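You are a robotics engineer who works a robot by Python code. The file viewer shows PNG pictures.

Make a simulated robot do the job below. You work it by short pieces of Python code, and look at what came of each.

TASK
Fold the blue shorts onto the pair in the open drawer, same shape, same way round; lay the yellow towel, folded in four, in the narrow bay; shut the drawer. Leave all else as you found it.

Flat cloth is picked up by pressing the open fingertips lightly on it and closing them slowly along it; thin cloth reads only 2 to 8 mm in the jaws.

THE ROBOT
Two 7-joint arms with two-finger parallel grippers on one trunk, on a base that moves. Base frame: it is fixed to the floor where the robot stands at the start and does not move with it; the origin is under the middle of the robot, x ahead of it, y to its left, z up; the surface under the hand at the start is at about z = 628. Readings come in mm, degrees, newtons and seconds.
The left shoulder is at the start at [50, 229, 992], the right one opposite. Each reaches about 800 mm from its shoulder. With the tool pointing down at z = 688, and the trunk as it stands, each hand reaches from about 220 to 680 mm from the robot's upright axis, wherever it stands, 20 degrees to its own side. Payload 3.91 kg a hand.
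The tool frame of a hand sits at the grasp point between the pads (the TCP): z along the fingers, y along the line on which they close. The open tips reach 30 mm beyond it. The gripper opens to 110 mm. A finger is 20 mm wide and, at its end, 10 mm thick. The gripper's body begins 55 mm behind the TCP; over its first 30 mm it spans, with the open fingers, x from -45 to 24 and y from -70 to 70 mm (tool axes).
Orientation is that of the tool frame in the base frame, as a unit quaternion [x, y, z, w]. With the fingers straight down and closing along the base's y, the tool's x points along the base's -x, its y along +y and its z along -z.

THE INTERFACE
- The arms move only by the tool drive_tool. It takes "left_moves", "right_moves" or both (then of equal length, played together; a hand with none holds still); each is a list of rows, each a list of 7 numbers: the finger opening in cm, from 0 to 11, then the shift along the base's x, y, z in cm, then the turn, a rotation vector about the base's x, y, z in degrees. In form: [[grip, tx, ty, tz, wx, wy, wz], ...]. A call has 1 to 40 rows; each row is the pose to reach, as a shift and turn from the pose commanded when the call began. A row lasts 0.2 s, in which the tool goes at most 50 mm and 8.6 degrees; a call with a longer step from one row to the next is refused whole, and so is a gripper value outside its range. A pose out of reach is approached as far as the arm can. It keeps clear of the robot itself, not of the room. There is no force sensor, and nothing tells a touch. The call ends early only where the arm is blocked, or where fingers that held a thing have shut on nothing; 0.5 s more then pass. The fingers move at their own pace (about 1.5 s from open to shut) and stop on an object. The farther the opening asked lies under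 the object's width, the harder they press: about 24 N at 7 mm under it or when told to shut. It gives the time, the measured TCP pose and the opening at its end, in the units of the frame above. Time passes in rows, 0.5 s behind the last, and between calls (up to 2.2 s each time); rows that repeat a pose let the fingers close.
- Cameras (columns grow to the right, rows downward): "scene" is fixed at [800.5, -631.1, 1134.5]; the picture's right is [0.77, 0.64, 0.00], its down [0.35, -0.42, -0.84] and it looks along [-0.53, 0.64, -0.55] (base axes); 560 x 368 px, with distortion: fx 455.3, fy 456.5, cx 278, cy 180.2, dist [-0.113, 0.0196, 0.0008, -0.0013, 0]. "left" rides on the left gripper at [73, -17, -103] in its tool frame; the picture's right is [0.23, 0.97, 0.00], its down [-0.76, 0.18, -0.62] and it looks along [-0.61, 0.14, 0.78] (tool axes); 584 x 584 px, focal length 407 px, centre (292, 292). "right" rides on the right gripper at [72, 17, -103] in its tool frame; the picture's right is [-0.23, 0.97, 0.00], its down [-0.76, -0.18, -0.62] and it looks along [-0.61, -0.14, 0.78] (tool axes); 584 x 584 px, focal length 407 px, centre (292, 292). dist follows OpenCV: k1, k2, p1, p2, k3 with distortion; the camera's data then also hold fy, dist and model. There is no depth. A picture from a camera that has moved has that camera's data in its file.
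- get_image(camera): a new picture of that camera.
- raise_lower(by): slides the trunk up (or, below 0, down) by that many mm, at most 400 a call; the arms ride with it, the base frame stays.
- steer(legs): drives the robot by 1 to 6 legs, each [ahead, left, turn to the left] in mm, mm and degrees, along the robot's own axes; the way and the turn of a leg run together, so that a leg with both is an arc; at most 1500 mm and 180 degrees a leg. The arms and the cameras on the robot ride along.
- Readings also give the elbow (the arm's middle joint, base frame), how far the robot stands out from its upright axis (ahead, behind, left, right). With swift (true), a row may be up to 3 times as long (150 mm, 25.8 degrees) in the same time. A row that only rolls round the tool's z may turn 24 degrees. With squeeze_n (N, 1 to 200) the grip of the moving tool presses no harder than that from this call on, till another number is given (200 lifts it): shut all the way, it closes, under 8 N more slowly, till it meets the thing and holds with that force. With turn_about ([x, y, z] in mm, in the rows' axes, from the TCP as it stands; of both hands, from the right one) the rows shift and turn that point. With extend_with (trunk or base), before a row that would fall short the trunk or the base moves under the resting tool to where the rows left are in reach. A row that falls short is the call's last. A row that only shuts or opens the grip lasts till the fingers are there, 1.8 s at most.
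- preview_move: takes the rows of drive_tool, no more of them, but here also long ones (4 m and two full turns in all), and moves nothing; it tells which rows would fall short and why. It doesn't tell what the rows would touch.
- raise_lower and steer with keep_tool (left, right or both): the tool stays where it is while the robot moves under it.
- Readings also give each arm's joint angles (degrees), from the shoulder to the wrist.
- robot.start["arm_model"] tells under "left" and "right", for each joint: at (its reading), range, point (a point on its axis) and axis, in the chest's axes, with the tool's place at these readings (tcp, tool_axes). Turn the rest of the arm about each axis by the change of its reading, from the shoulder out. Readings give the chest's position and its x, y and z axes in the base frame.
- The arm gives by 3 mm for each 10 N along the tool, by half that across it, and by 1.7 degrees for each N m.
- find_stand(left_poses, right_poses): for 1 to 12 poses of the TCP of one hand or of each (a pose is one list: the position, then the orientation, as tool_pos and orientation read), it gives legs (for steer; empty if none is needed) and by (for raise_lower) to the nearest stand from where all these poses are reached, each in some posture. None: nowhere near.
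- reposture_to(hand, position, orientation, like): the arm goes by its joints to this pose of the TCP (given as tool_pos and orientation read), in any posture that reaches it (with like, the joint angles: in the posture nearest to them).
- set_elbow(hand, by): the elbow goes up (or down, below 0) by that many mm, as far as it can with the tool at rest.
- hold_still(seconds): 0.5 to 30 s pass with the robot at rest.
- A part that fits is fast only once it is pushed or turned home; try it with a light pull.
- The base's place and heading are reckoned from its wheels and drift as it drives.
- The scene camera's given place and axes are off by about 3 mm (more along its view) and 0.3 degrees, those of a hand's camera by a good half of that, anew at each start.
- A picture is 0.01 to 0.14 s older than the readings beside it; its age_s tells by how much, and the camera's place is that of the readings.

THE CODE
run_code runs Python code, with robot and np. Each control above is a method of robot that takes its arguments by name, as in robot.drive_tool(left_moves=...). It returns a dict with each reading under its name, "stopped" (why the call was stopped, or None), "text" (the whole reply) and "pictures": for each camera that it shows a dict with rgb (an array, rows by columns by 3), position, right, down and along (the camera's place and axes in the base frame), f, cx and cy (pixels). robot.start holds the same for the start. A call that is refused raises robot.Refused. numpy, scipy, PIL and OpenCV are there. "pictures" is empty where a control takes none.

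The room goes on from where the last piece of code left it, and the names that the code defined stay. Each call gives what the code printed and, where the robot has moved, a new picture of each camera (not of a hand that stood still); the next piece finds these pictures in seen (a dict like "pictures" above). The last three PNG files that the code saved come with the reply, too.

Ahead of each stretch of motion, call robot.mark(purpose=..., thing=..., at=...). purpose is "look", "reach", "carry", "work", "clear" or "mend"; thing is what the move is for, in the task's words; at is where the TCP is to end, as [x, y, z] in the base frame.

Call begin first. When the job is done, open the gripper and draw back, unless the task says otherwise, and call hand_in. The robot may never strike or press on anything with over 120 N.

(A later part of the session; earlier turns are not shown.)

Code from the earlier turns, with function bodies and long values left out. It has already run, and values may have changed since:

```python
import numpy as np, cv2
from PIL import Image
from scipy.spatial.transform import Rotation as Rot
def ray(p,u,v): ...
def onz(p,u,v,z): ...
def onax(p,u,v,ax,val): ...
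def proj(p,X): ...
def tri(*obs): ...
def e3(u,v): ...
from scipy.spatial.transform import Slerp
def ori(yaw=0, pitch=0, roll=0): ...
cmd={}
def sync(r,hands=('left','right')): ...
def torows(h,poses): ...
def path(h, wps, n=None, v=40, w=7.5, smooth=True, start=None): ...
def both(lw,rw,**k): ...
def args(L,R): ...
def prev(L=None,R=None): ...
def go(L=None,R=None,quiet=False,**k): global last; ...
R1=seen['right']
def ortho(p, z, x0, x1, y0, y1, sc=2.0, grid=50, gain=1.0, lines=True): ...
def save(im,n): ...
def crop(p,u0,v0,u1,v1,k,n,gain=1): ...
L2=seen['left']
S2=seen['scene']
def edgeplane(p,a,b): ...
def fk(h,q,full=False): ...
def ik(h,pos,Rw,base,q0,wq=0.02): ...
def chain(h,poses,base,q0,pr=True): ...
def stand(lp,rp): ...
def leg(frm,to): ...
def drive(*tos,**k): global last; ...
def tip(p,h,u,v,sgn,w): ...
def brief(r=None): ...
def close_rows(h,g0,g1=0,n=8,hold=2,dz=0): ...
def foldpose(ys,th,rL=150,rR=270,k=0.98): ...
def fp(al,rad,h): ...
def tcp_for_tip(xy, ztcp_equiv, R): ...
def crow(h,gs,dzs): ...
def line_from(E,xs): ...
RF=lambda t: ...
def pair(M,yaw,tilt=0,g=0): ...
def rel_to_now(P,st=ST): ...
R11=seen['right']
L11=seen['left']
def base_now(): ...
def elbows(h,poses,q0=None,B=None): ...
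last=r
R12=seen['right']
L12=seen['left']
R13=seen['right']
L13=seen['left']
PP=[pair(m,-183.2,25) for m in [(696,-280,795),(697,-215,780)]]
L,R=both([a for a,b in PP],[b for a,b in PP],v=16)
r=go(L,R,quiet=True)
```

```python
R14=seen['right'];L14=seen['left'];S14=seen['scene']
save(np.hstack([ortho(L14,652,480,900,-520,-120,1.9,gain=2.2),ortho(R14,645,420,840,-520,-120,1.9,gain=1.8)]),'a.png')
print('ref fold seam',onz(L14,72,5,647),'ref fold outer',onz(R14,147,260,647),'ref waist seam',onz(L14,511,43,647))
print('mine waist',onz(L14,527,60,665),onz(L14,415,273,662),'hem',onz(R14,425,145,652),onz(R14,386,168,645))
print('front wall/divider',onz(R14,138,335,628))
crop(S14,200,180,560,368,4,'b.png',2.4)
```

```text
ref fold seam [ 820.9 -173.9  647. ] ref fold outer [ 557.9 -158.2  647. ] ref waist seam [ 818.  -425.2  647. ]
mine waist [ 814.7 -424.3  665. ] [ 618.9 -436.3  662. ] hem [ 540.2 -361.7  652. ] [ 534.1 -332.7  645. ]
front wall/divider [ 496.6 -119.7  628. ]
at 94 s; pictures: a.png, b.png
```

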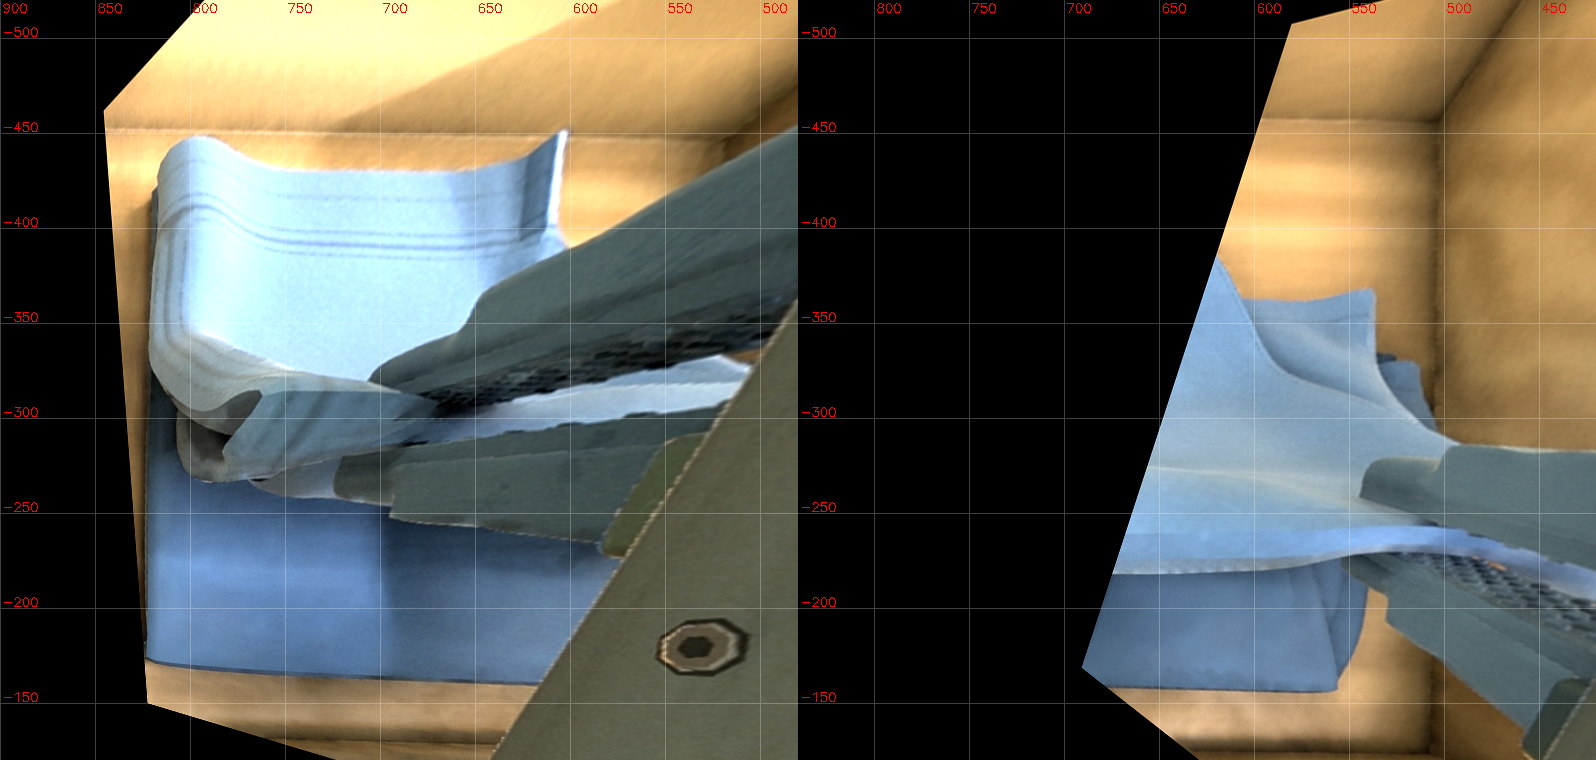

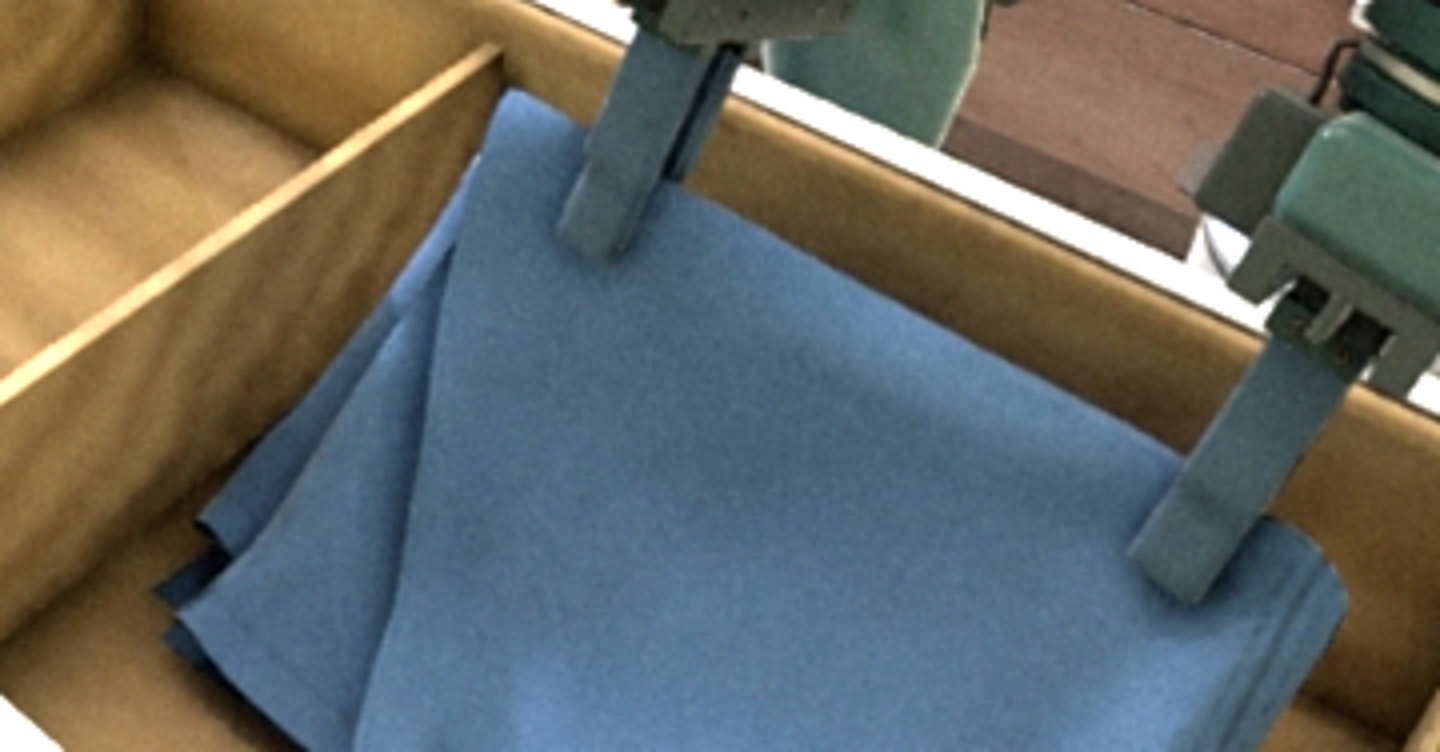

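```python
PP=[pair(m,-183.2,25) for m in [(697,-203,763),(697,-196,747)]]
L,R=both([a for a,b in PP],[b for a,b in PP],v=12)
robot.mark(purpose="carry",thing="the blue shorts",at=list(R[-1][0]))
r=go(L,R,quiet=True);brief()
robot.mark(purpose="clear",thing="the blue shorts",at=[600,-230,900])
PP=[pair((697,-196,747),-183.2,25,4.0),pair((697,-191,751),-183.2,25,4.5),pair((697,-182,763),-183.2,24,4.5),pair((697,-174,785),-183.2,22,4.5)]
L=[a for a,b in PP];R=[b for a,b in PP]
a,b=pair((697,-180,840),-183.2,15,7);a2,b2=pair((690,-250,930),-183.2,5,9)
L+=path('left',[a,a2],n=7,start=L[-1]);R+=path('right',[b,b2],n=7,start=R[-1])
p=robot.preview_move(**args(L,R));print(p['text']);print(elbows('left',L[3::2])[:,:4])
if 'every row' in p['text']:
    r=go(L,R,quiet=True);brief()
```

```text
left [791.3, -200.5, 746.7] dev [-0.4  0.8 -0.3] w 8.4 q [  10.   17.   -4.   96.   34.  -83. -110.]
right [603.7, -191.1, 747.7] dev [ 1.4 -0.4  0.7] w 7.9 q [  77.  -12. -121.   78. -118.   78.   39.]
t 94.9 chest [393.2, 153.5, 1151.2] base [390.5, 151.1, -68.5]
every row is in reach
[[743.5 164.1 865.4   0. ]
 [757.1 135.1 875.8   0. ]
 [793.   83.2 913.4   0. ]
 [832.   38.4 977.3   0. ]]
left [785.7, -255.1, 931.0] dev [1.  0.2 1. ] w 91.2 q [  51.   27.  -30.   86.   55. -113.  -83.]
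right [595.4, -244.7, 930.5] dev [0.1 0.  0.5] w 90.7 q [ 92.   4. -98.  83. -91.  87.  15.]
t 98.2 chest [393.4, 153.4, 1150.3] base [390.5, 151.1, -68.5]
at 98 s; pictures: scene, right, left
```

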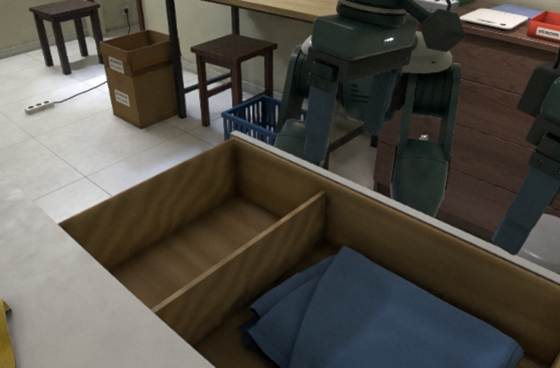

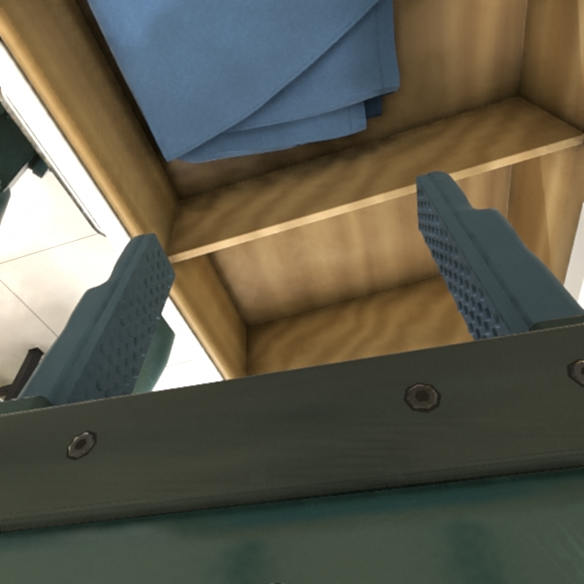

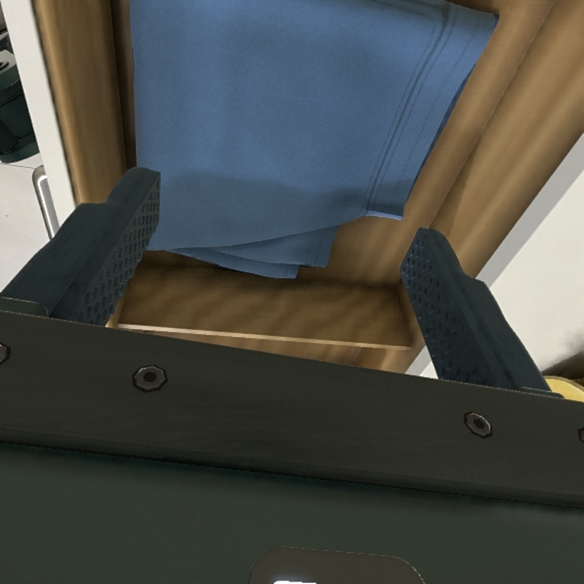

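```python
R15=seen['right'];L15=seen['left'];S15=seen['scene']
im=ortho(L15,668,480,900,-520,-100,2,gain=1.8)
ref=np.array([(821,-174),(558,-158),(540,-180),(516,-343),(536,-357),(609,-358),(626,-390),(626,-428),(816,-437)])
cv2.polylines(im,[np.array([((900-x)*2,(y+520)*2) for x,y in ref],'i4')],True,(255,255,0),1)
save(im,'a.png')
print('fold outer corner',tri((R15,167,160),(L15,146,249)),'hem',tri((R15,399,89),(L15,328,265)))
crop(S15,200,200,560,368,4,'b.png',2.4)
def sub(p,u0,v0,u1,v1,k,g=1.3):
    return np.array(Image.fromarray(np.clip(p['rgb'][v0:v1,u0:u1].astype(float)*g,0,255).astype('u1')).resize(((u1-u0)*k,(v1-v0)*k),Image.BICUBIC))
save(np.vstack([np.hstack([sub(L11,290,100,470,300,3),sub(L12,340,200,520,400,3),sub(R11,330,0,510,200,3)]),np.hstack([sub(R12,404,0,584,200,3),sub(R12,404,90,584,290,3),sub(R1,0,150,180,350,3)])]),'c.png')
```

```text
fold outer corner (array([ 555.7, -145.5,  678.5]), [0.2, 0.2]) hem (array([ 544.2, -354.7,  664. ]), [0.9, 0.9])
at 98 s; pictures: a.png, b.png, c.png
```

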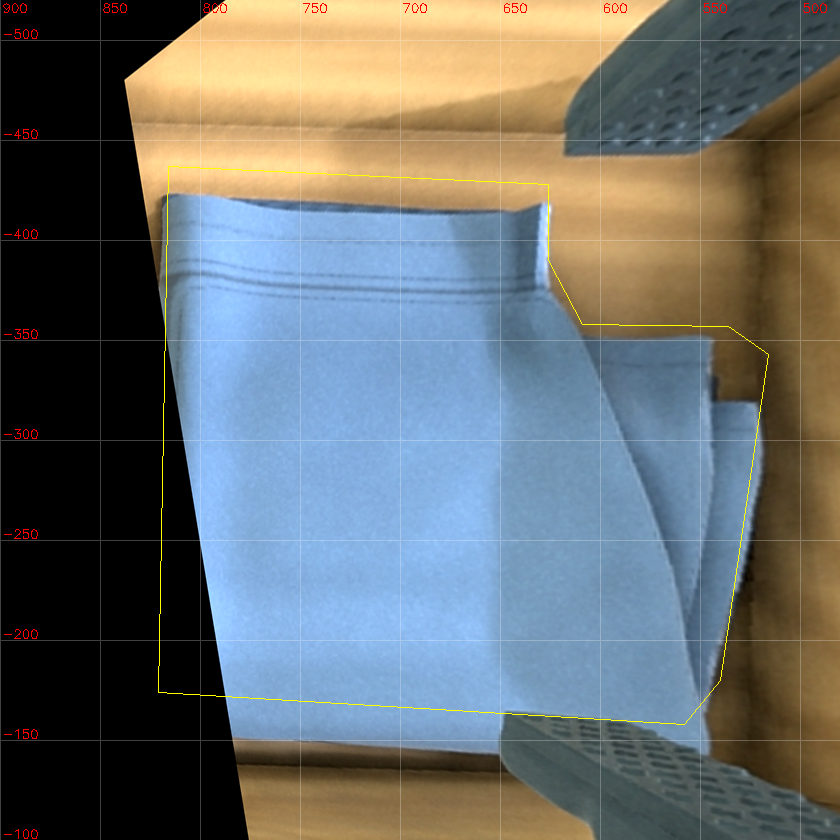

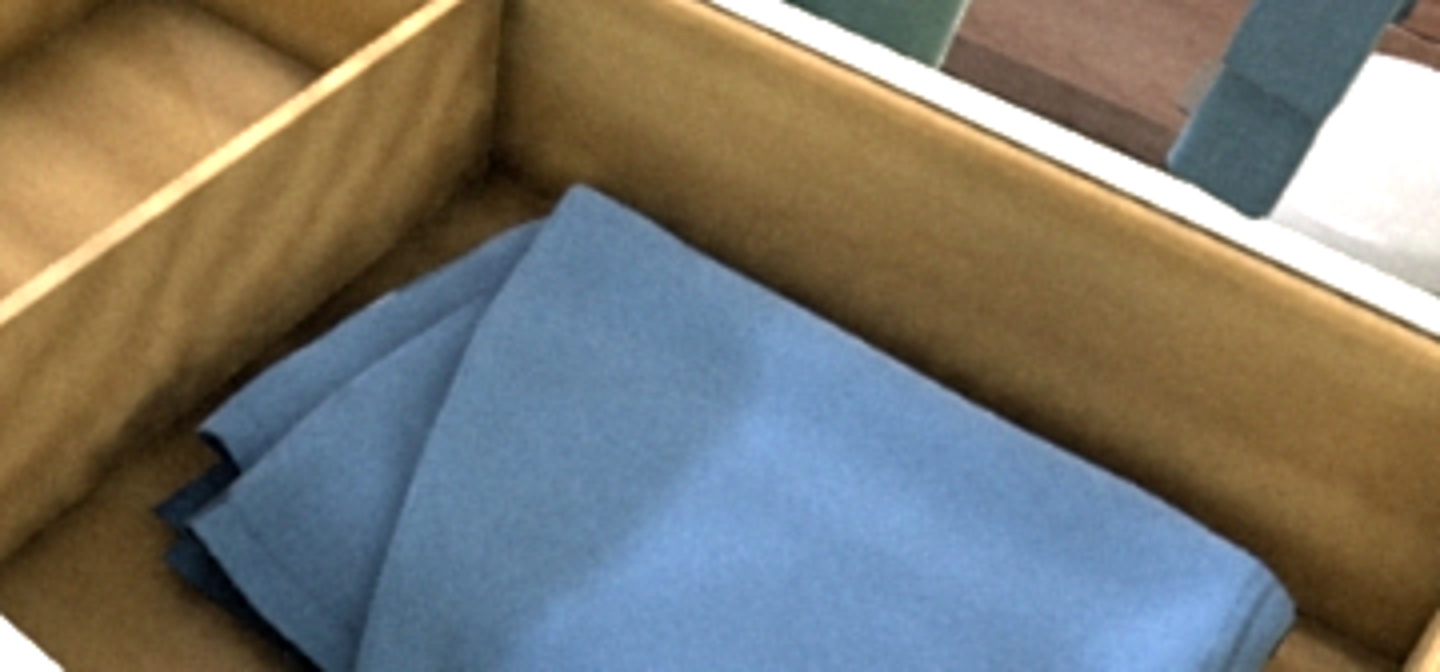

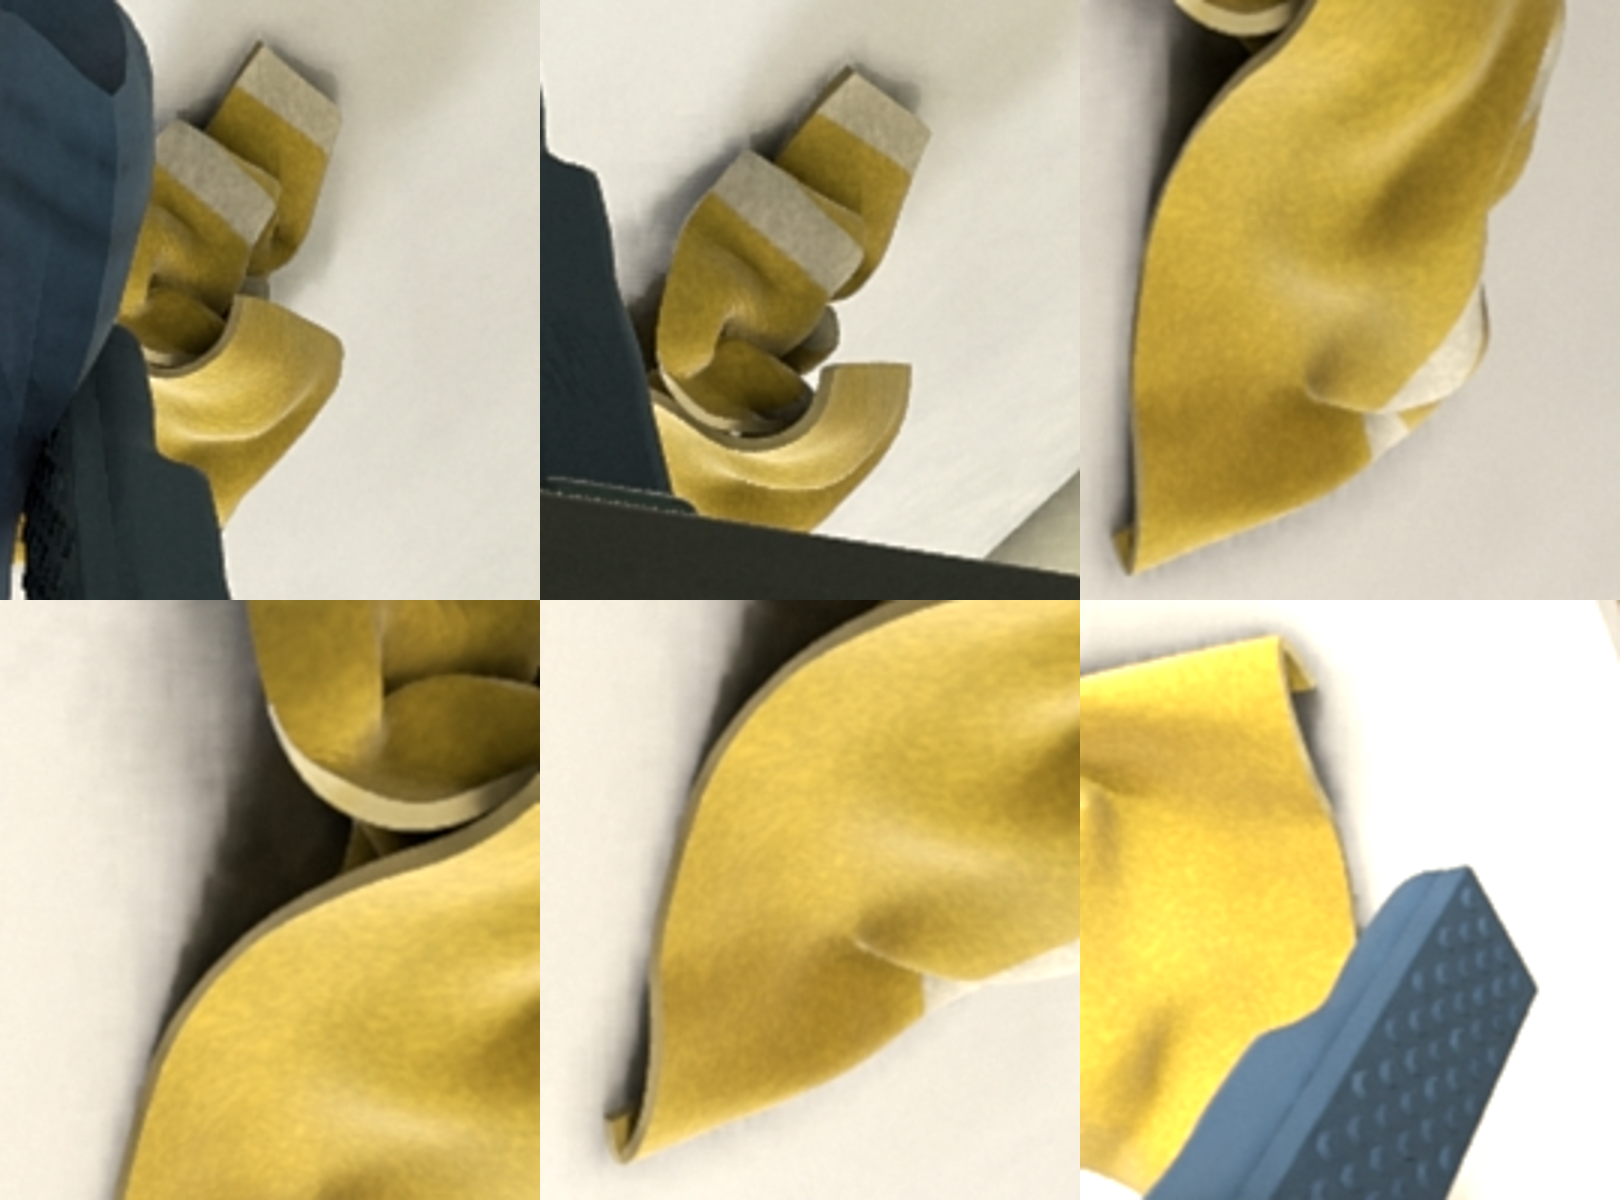

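```python
print('B',tri((L11,369.3,199),(L12,434,322)),'with L2:',[onz(L2,357,354,z)+[14,18,0] for z in (800,820,840,860)])
print('B other',tri((L11,405,217),(L12,463,322)))
print('low corner',tri((L11,376.5,113.5),(L12,443,222)),tri((L11,403,135),(L12,470,244)))
print('mid band',tri((L11,350,140),(L12,409.5,250)))
print('A fold',tri((R11,347,191),(R12,432,277)),'A end',tri((R11,341,177),(R12,426,263)))
print('A fold true',tri((L2,294,213),(R1,67,162),(S2,*e3(5,897))),'A end',tri((L2,304,222),(R1,78,179),(S2,*e3(33,932))))
def epi(pa,uv,pb,zs): return proj(pb,[onz(pa,*uv,z) for z in zs])
def view(p,box,k,g=1.3,pts=None):
    im=sub(p,*box,k,g).copy()
    if pts is not None:
        for i,(u,v) in enumerate(proj(p,pts)):
            c=(int((u+.5-box[0])*k),int((v+.5-box[1])*k));cv2.circle(im,c,4,(255,0,0),-1);cv2.putText(im,str(i),(c[0]+5,c[1]),0,.6,(255,0,0),2)
    return im
save(np.hstack([view(L11,(300,100,430,300),6,1.6),view(L12,(360,200,490,400),6,1.6)]),'a.png')
save(np.hstack([view(L13,(454,270,584,420),6,1.6),view(L2,(260,260,390,410),6,1.5)]),'b.png')
```

```text
B (array([ 598.6, -636.9,  852.4]), [0.7, 0.7]) with L2: [array([ 654.5, -658. ,  800. ]), array([ 636.1, -646. ,  820. ]), array([ 617.8, -633.9,  840. ]), array([ 599.5, -621.9,  860. ])]
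B other (array([ 546. , -721.9,  834.6]), [0.6, 0.6])
low corner (array([ 663.4, -660.6,  787.7]), [0.7, 0.7]) (array([ 645.4, -692.9,  805. ]), [0.0, 0.0])
mid band (array([ 633.6, -635. ,  788.6]), [0.5, 0.5])
A fold (array([ 401.9, -567.5,  787.4]), [0.1, 0.1]) A end (array([ 420.7, -564.7,  785.1]), [0.8, 0.8])
A fold true (array([ 385.8, -574.7,  789.7]), [6.1, 4.8, 1.8]) A end (array([ 405.1, -575.2,  787.1]), [5.6, 5.2, 1.4])
at 98 s; pictures: a.png, b.png
```

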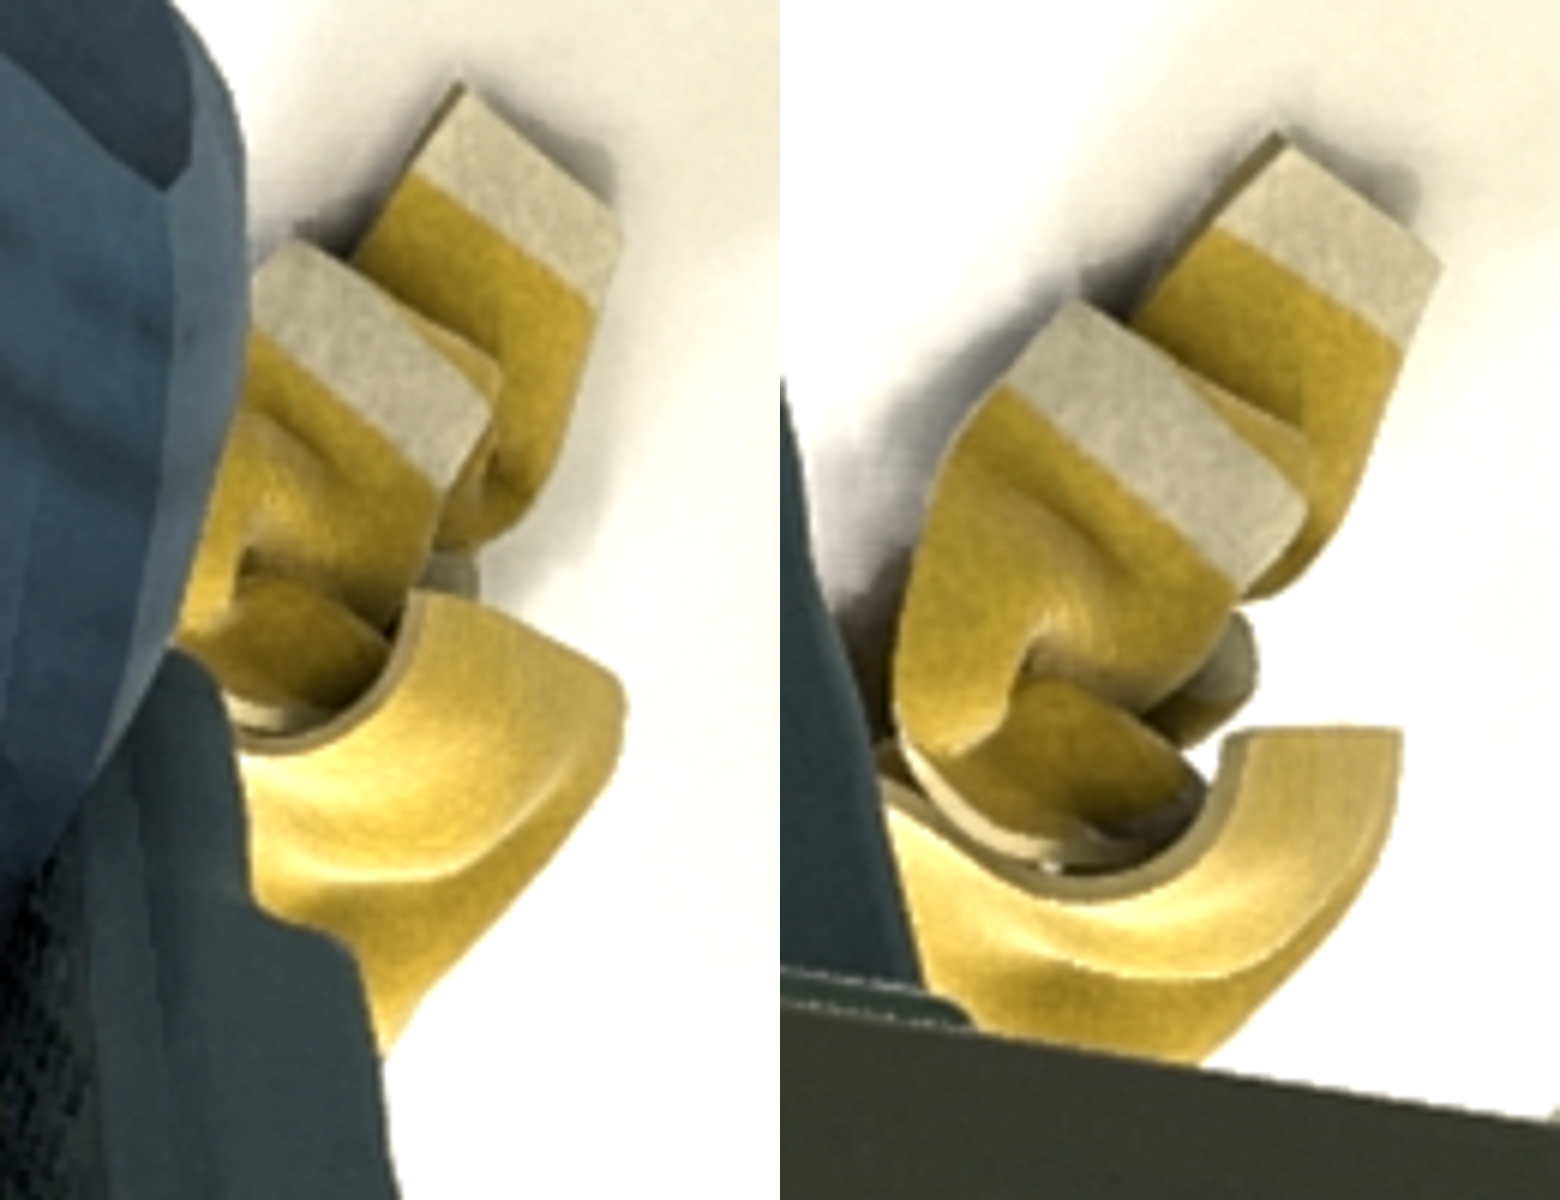

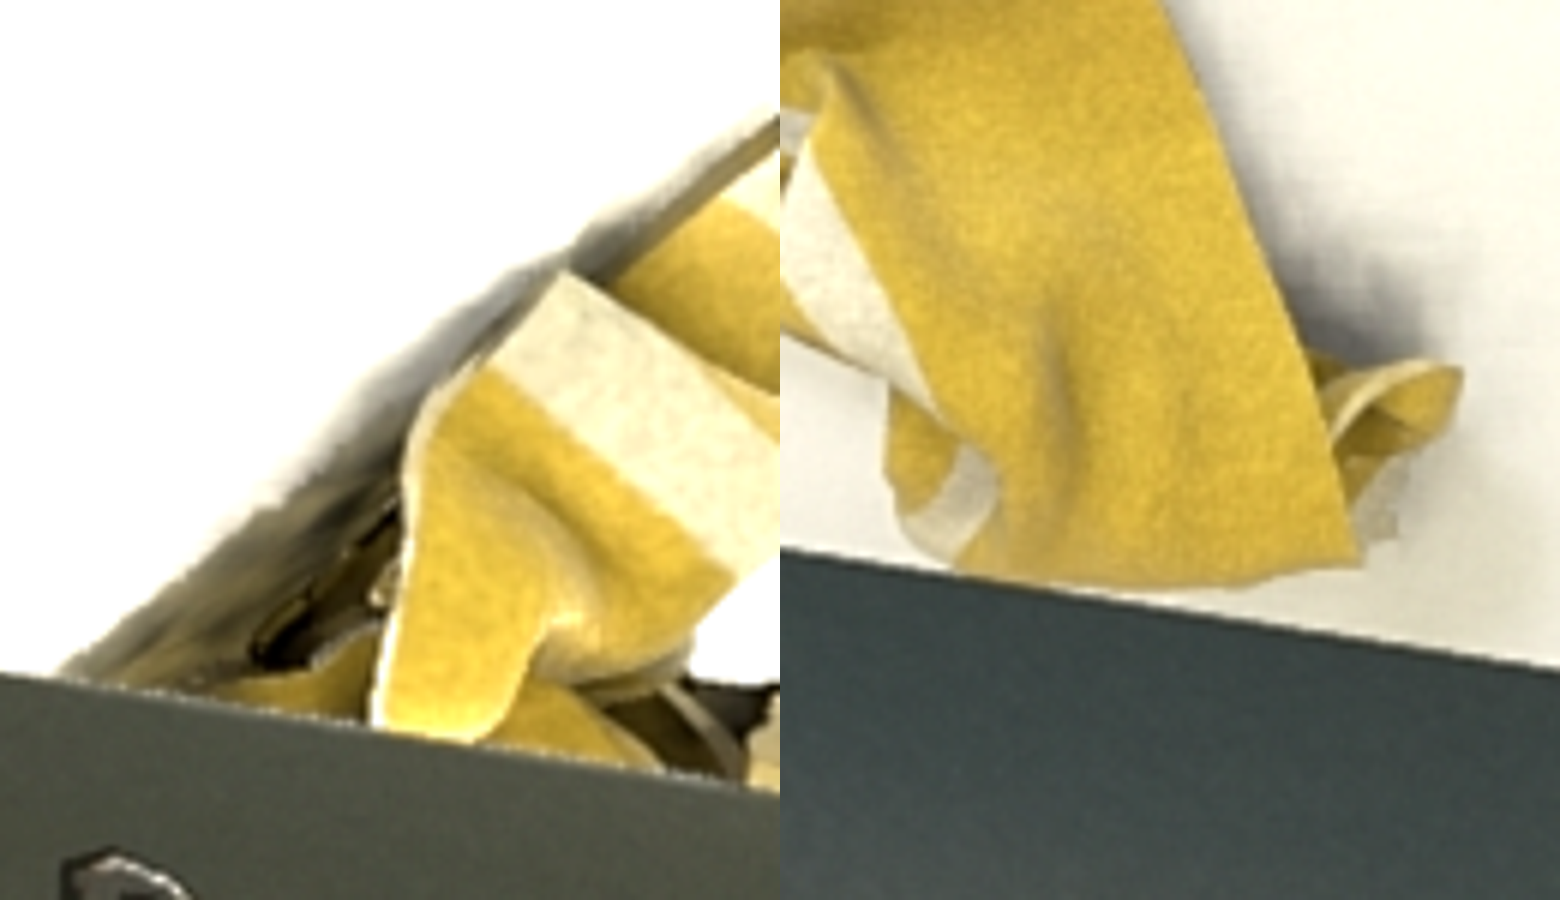

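```python
def frame(zv,yv):
    z=np.array(zv,float);z/=np.linalg.norm(z);y=np.array(yv,float);y-=z*(y@z);y/=np.linalg.norm(y);return Rot.from_matrix(np.c_[np.cross(y,z),y,z])
for B in [(5,-235,-68,1150),(5,-235,-68,1050),(10,-235,-60,1080)]:
    print(B)
    chain('left',[([600,-520,900],frame([-.3,-.85,-.4],[.3,0,1])),([580,-630,858],frame([-.4,-.85,-.3],[.3,0,1]))],B,last['left_joint angles'])
    chain('right',[([400,-520,880],frame([.2,-.6,-.75],[0,-1,1])),([440,-585,810],frame([.2,-.6,-.75],[0,-1,1])),([440,-585,810],frame([.0,-.0,-1],[0,-1,0]))],B,last['right_joint angles'])
# edge curve from two right-hand views
def mask(p):
    a=p['rgb'].astype(float);return (a[...,0]-a[...,2])/(a.sum(2)+1)>0.16
save(np.hstack([view(R11,(310,0,510,210),4),view(R12,(384,0,584,290),4)[:840]]),'a.png')
```

```text
(5, -235, -68, 1150)
left [ 600 -520  900] [  14.   27.   36.   83.   77.  -89. -139.] err 0.0 0.0 elbow z 891
left [ 580 -630  858] [  30.   21.   27.   58.   74.  -83. -156.] err 0.0 0.0 elbow z 912
right [ 400 -520  880] [  62.  -20.  -90.   76. -158.   86.   18.] err 32.1 11.7 elbow z 1018
right [ 440 -585  810] [  59.  -20.  -91.   59. -161.   66.   13.] err 45.8 15.0 elbow z 1001
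right [ 440 -585  810] [  69.  -20.  -90.   48. -111.   64.    1.] err 57.1 18.6 elbow z 1047
(5, -235, -68, 1050)
left [ 600 -520  900] [  23.   30.   37.   91.   75.  -98. -125.] err 0.0 0.0 elbow z 814
left [ 580 -630  858] [  34.   23.   27.   72.   72.  -89. -140.] err 0.0 0.0 elbow z 825
right [ 400 -520  880] [  84.  -20.  -90.   81. -136.   88.   23.] err 33.0 12.1 elbow z 1021
right [ 440 -585  810] [  72.  -20.  -90.   66. -148.   75.   14.] err 40.2 14.1 elbow z 964
right [ 440 -585  810] [ 82. -20. -90.  51. -99.  70.   4.] err 50.4 17.4 elbow z 1010
(10, -235, -60, 1080)
left [ 600 -520  900] [  26.   28.   22.   85.   77.  -89. -129.] err 0.0 0.0 elbow z 846
left [ 580 -630  858] [  39.   19.   14.   61.   75.  -82. -146.] err 0.0 0.0 elbow z 866
right [ 400 -520  880] [  79.  -20.  -90.   75. -140.   98.   25.] err 10.6 3.9 elbow z 1025
right [ 440 -585  810] [  70.  -20.  -90.   59. -150.   82.   16.] err 16.7 6.0 elbow z 983
right [ 440 -585  810] [  80.  -20.  -90.   41. -100.   76.    2.] err 25.9 9.2 elbow z 1029
at 98 s; pictures: a.png
```

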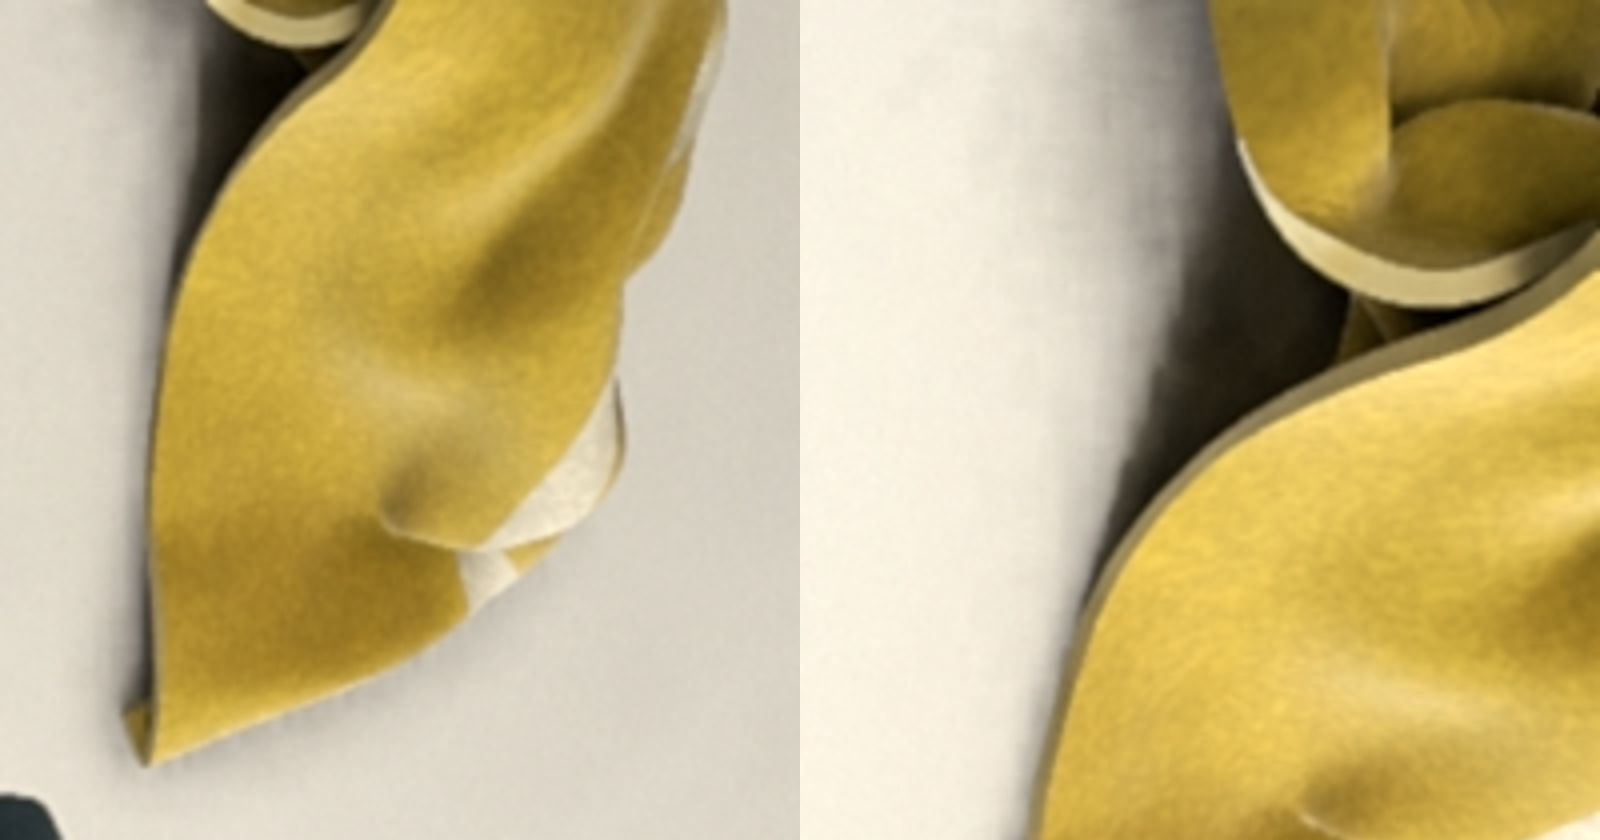

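```python
FB=frame([-.4,-.85,-.35],[.35,0,1]);FA=frame([.0,-.72,-.69],[0,-1,1])
print(stand([([580,-650,858],FB)],[([440,-590,805],FA)]))
for B in [(460,100,-88,1000),(450,90,-85,1050),(450,110,-85,950)]:
    print(B)
    chain('left',[([620,-500,900],FB),([580,-650,858],FB)],B,last['left_joint angles'])
    chain('right',[([440,-500,880],FA),([440,-590,805],FA)],B,last['right_joint angles'])
# edge: left boundary of yellow in R11, matched into R12 along the vertical baseline
m1=mask(R11);m2=mask(R12)
def leftb(m,v,u0):
    u=np.nonzero(m[v,u0:])[0];return u[0]+u0-.5 if len(u) else None
e2=np.array([(leftb(m2,v,420),v) for v in range(92,274)]);e2=np.vstack([[(583,57),(570,70),(555,79),(530,87)],e2[5:]])
for v in list(range(20,176,10)):
    u=leftb(m1,v,330);best=min((tri((R11,u,v),(R12,a,b)) for a,b in e2),key=lambda t:t[1][0]);print(v,u,best)
```

```text
(array([418. ,  81.3, -83.5, 850.3]), [[75.0, 0.0, 0.0], [0.0, 0.0, -15.0]])
(460, 100, -88, 1000)
left [ 620 -500  900] [ 35.  16. -14. 106.  32. -65. -72.] err 0.0 0.0 elbow z 767
left [ 580 -650  858] [ 55.   4. -19.  58.  36. -42. -88.] err 0.0 0.0 elbow z 838
right [ 440 -500  880] [ 104.   18. -107.   91. -124.   69.   -4.] err 0.0 0.0 elbow z 1069
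right [ 440 -590  805] [  93.    9. -109.   63. -125.   54.  -14.] err 0.0 0.0 elbow z 1011
(450, 90, -85, 1050)
left [ 620 -500  900] [ 30.  14. -16. 104.  33. -58. -76.] err 0.0 0.0 elbow z 798
left [ 580 -650  858] [ 52.   1. -20.  53.  40. -36. -95.] err 0.0 0.0 elbow z 876
right [ 440 -500  880] [ 101.   20. -110.   95. -130.   69.    4.] err 0.0 0.0 elbow z 1098
right [ 440 -590  805] [  90.   11. -113.   67. -131.   53.   -6.] err 0.0 0.0 elbow z 1041
(450, 110, -85, 950)
left [ 620 -500  900] [ 46.  14. -17. 101.  35. -69. -71.] err 0.0 0.0 elbow z 752
left [ 580 -650  858] [ 64.   0. -20.  50.  39. -44. -90.] err 0.0 0.0 elbow z 832
right [ 440 -500  880] [ 109.   20. -104.   90. -119.   72.   -8.] err 0.0 0.0 elbow z 1040
right [ 440 -590  805] [  98.   12. -107.   64. -121.   58.  -18.] err 0.0 0.0 elbow z 985
20 368.5 (array([ 575.9, -588.4,  853.6]), [1.7, 1.7])
30 365.5 (array([ 550.1, -620.2,  790.5]), [2.4, 2.4])
40 365.5 (array([ 541.4, -625.1,  782.7]), [0.1, 0.1])
50 361.5 (array([ 535.4, -617.8,  784.7]), [0.1, 0.1])
60 356.5 (array([ 529.5, -610.1,  785.8]), [0.1, 0.1])
70 353.5 (array([ 521. , -606.6,  782.5]), [0.1, 0.1])
80 351.5 (array([ 514. , -601.3,  784.9]), [0.2, 0.2])
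90 349.5 (array([ 505.3, -597.6,  783.5]), [0.0, 0.0])
100 348.5 (array([ 496.2, -595. ,  782.5]), [0.2, 0.2])
110 347.5 (array([ 487.3, -591.3,  783.1]), [0.1, 0.1])
120 346.5 (array([ 478.3, -587.4,  783.7]), [0.0, 0.0])
130 346.5 (array([ 467.8, -585.5,  782.8]), [0.1, 0.1])
140 347.5 (array([ 458.2, -582.8,  785.5]), [0.0, 0.0])
150 348.5 (array([ 444.7, -583.6,  781.2]), [0.0, 0.0])
160 349.5 (array([ 432.6, -582.4,  780.7]), [0.1, 0.1])
170 348.5 (array([ 423.7, -576.9,  784. ]), [0.1, 0.1])
at 98 s; pictures: scene
```

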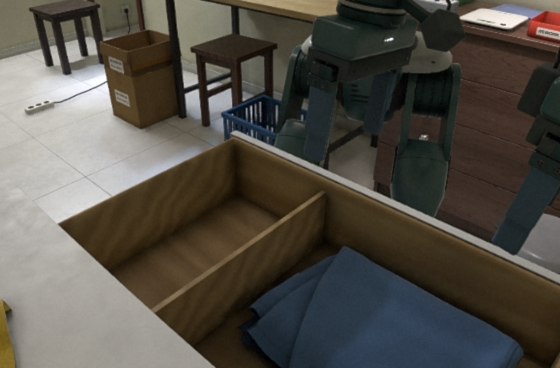

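```python
robot.mark(purpose="reach",thing="the yellow towel",at=[435,-520,870])
r=drive((445,92,-85))
r=robot.raise_lower(by=-70);last=r;sync(r)
FB=frame([-.35,-.85,-.38],[.35,0,1]);FA=frame([.0,-.68,-.73],[0,-1,1])
L,R=both([([680,-470,895],Slerp([0,1],Rot.concatenate([cmd['left'][1],FB]))(.6),6),([625,-550,895],FB,5)],[([470,-450,880],Slerp([0,1],Rot.concatenate([cmd['right'][1],FA]))(.6),6),([432,-525,862],FA,5)],v=32)
p=robot.preview_move(**args(L,R));print(len(L),p['text']);brief();print(elbows('left',L[::2]))
```

```text
[[70.2606699359546, 39.64026163212142, -16.5]]
t: 102.8
left_tool_pos: [707.8, -408.4, 930.7]
left_orientation: [0.981, -0.174, -0.076, 0.03]
left_width: 91.2
left_joint angles: [50.5, 26.8, -30.3, 86.4, 55.1, -113.4, -82.8]
left_elbow: [833.0, -150.0, 984.9]
right_tool_pos: [529.3, -344.5, 930.3]
right_orientation: [0.983, -0.174, -0.04, 0.038]
right_width: 90.7
right_joint angles: [91.9, 3.7, -98.0, 83.5, -91.1, 87.4, 15.0]
right_elbow: [253.0, -285.0, 1158.1]
trunk travel left (down, up): [-370.0, 133.0]
robot x, y, heading: [448.9, 95.0, -84.9]
stands out: [580.0, 300.0, 430.0, 300.0]
chest position: [448.9, 94.4, 1150.4]
chest axes: [[0.0895, -0.996, 0.0004], [0.996, 0.0895, 0.0002], [-0.0002, 0.0004, 1.0]]
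11 every row is in reach
left [708.4, -408.5, 861.5] dev [0. 0. 0.] w 91.2 q [  51.   27.  -30.   86.   55. -114.  -83.]
right [529.7, -344.6, 861.2] dev [0. 0. 0.] w 90.7 q [ 92.   4. -98.  84. -91.  88.  15.]
t 104.2 chest [449.4, 94.3, 1079.4] base [448.9, 95.0, -84.8]
[[ 834.7 -148.6  913.8    0.    50.3   27.2  -29.9   87.3   55.4 -111.7  -82.1]
 [ 835.5 -137.8  901.3    0.    46.8   27.3  -25.8   91.9   53.1 -102.2  -80.1]
 [ 831.9 -125.4  885.3    0.    42.6   26.6  -22.    96.    49.6  -91.2  -78.3]
 [ 817.9 -116.8  867.5    0.    38.6   23.8  -19.8   97.4   44.3  -78.2  -77. ]
 [ 785.1 -119.   851.5    0.    36.6   17.4  -20.    92.8   36.5  -61.8  -76.6]
 [ 760.9 -122.2  844.5    0.    36.    12.7  -19.9   88.    31.8  -50.4  -76.6]]
at 104 s; pictures: scene, right, left
```

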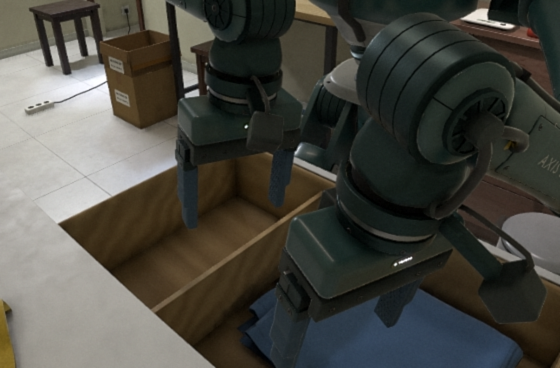

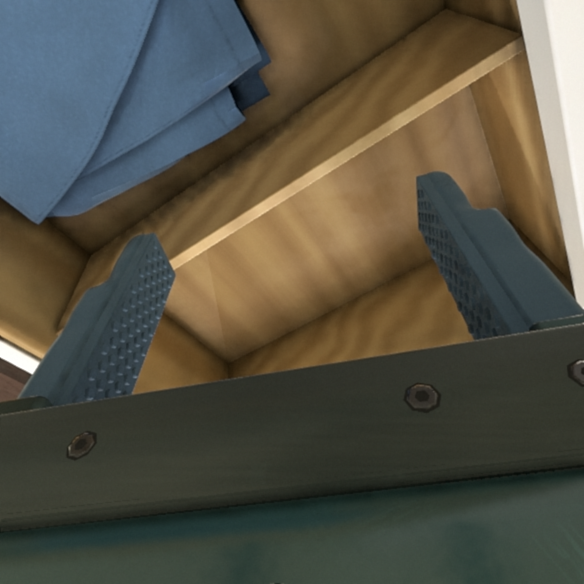

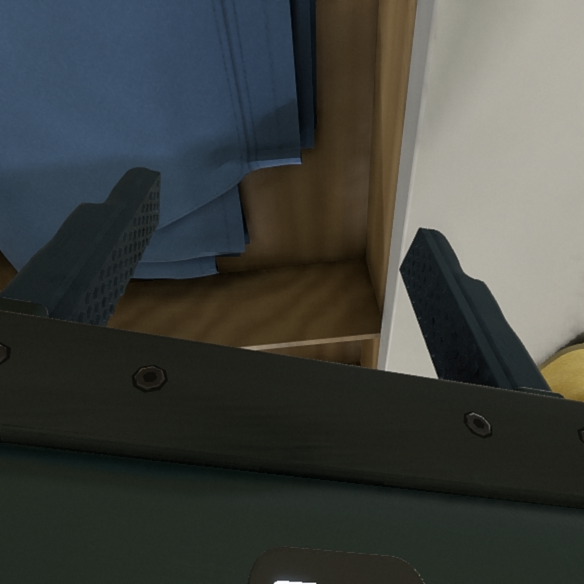

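```python
R16=seen['right'];L16=seen['left']
L,R=both([([685,-455,895],Slerp([0,1],Rot.concatenate([cmd['left'][1],FB]))(.6),6),([632,-525,902],FB,5)],[([470,-450,875],Slerp([0,1],Rot.concatenate([cmd['right'][1],FA]))(.6),6),([432,-520,858],FA,5)],v=32)
r=go(L,R,quiet=True);brief()
```

```text
left [631.8, -525.0, 901.2] dev [-0.2  0.  -0.8] w 50.2 q [ 34.  19. -24.  95.  33. -51. -69.]
right [431.6, -520.3, 857.3] dev [-0.4 -0.3 -0.7] w 50.9 q [  94.   19. -111.   87. -130.   63.    0.]
t 106.9 chest [449.3, 94.3, 1081.1] base [448.9, 95.0, -84.8]
at 107 s; pictures: scene, right, left
```

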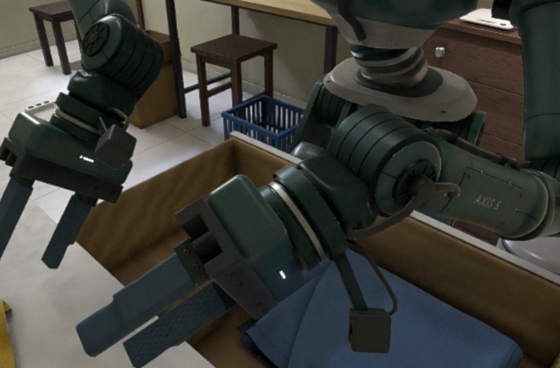

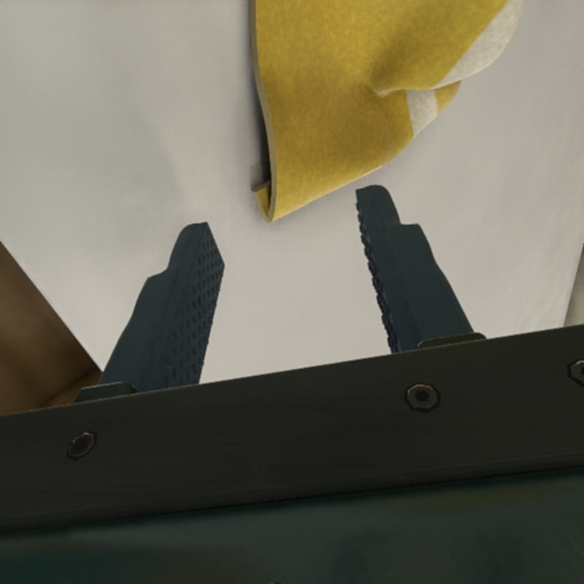

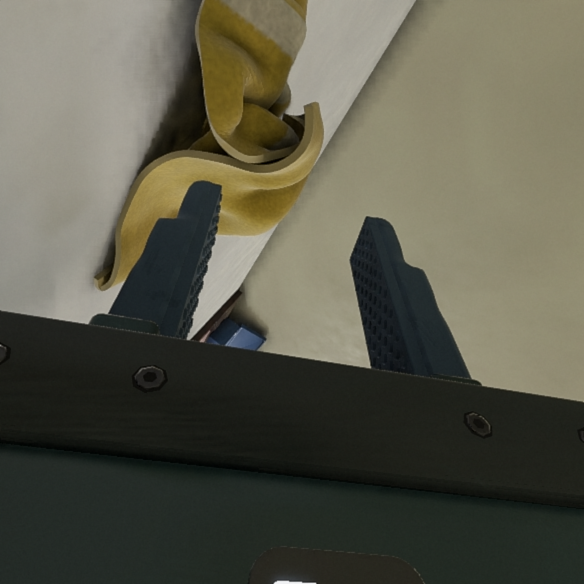

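```python
R17=seen['right'];L17=seen['left']
def rotview(p,box,k,g=1.5,pts=None): return view(p,box,k,g,pts)
save(view(L17,(80,0,380,310),4,1.7),'a.png')
save(view(R17,(220,60,420,260),5,1.5),'b.png')
print('B',tri((L17,306,105),(L11,369.3,199),(L12,434,322)))
print('A fold',tri((R17,270,221),(L17,103,290)),tri((R17,270,221),(R12,432,277)),'end',tri((R17,252,191),(L17,94,280)))
```

```text
B (array([ 601.6, -636.7,  852.3]), [4.7, 3.0, 1.7])
A fold (array([ 412.3, -561.6,  791.6]), [1.7, 1.7]) (array([ 417.3, -556.4,  799.6]), [1.5, 1.5]) end (array([ 429.1, -558.1,  787.6]), [0.6, 0.6])
at 107 s; pictures: a.png, b.png
```

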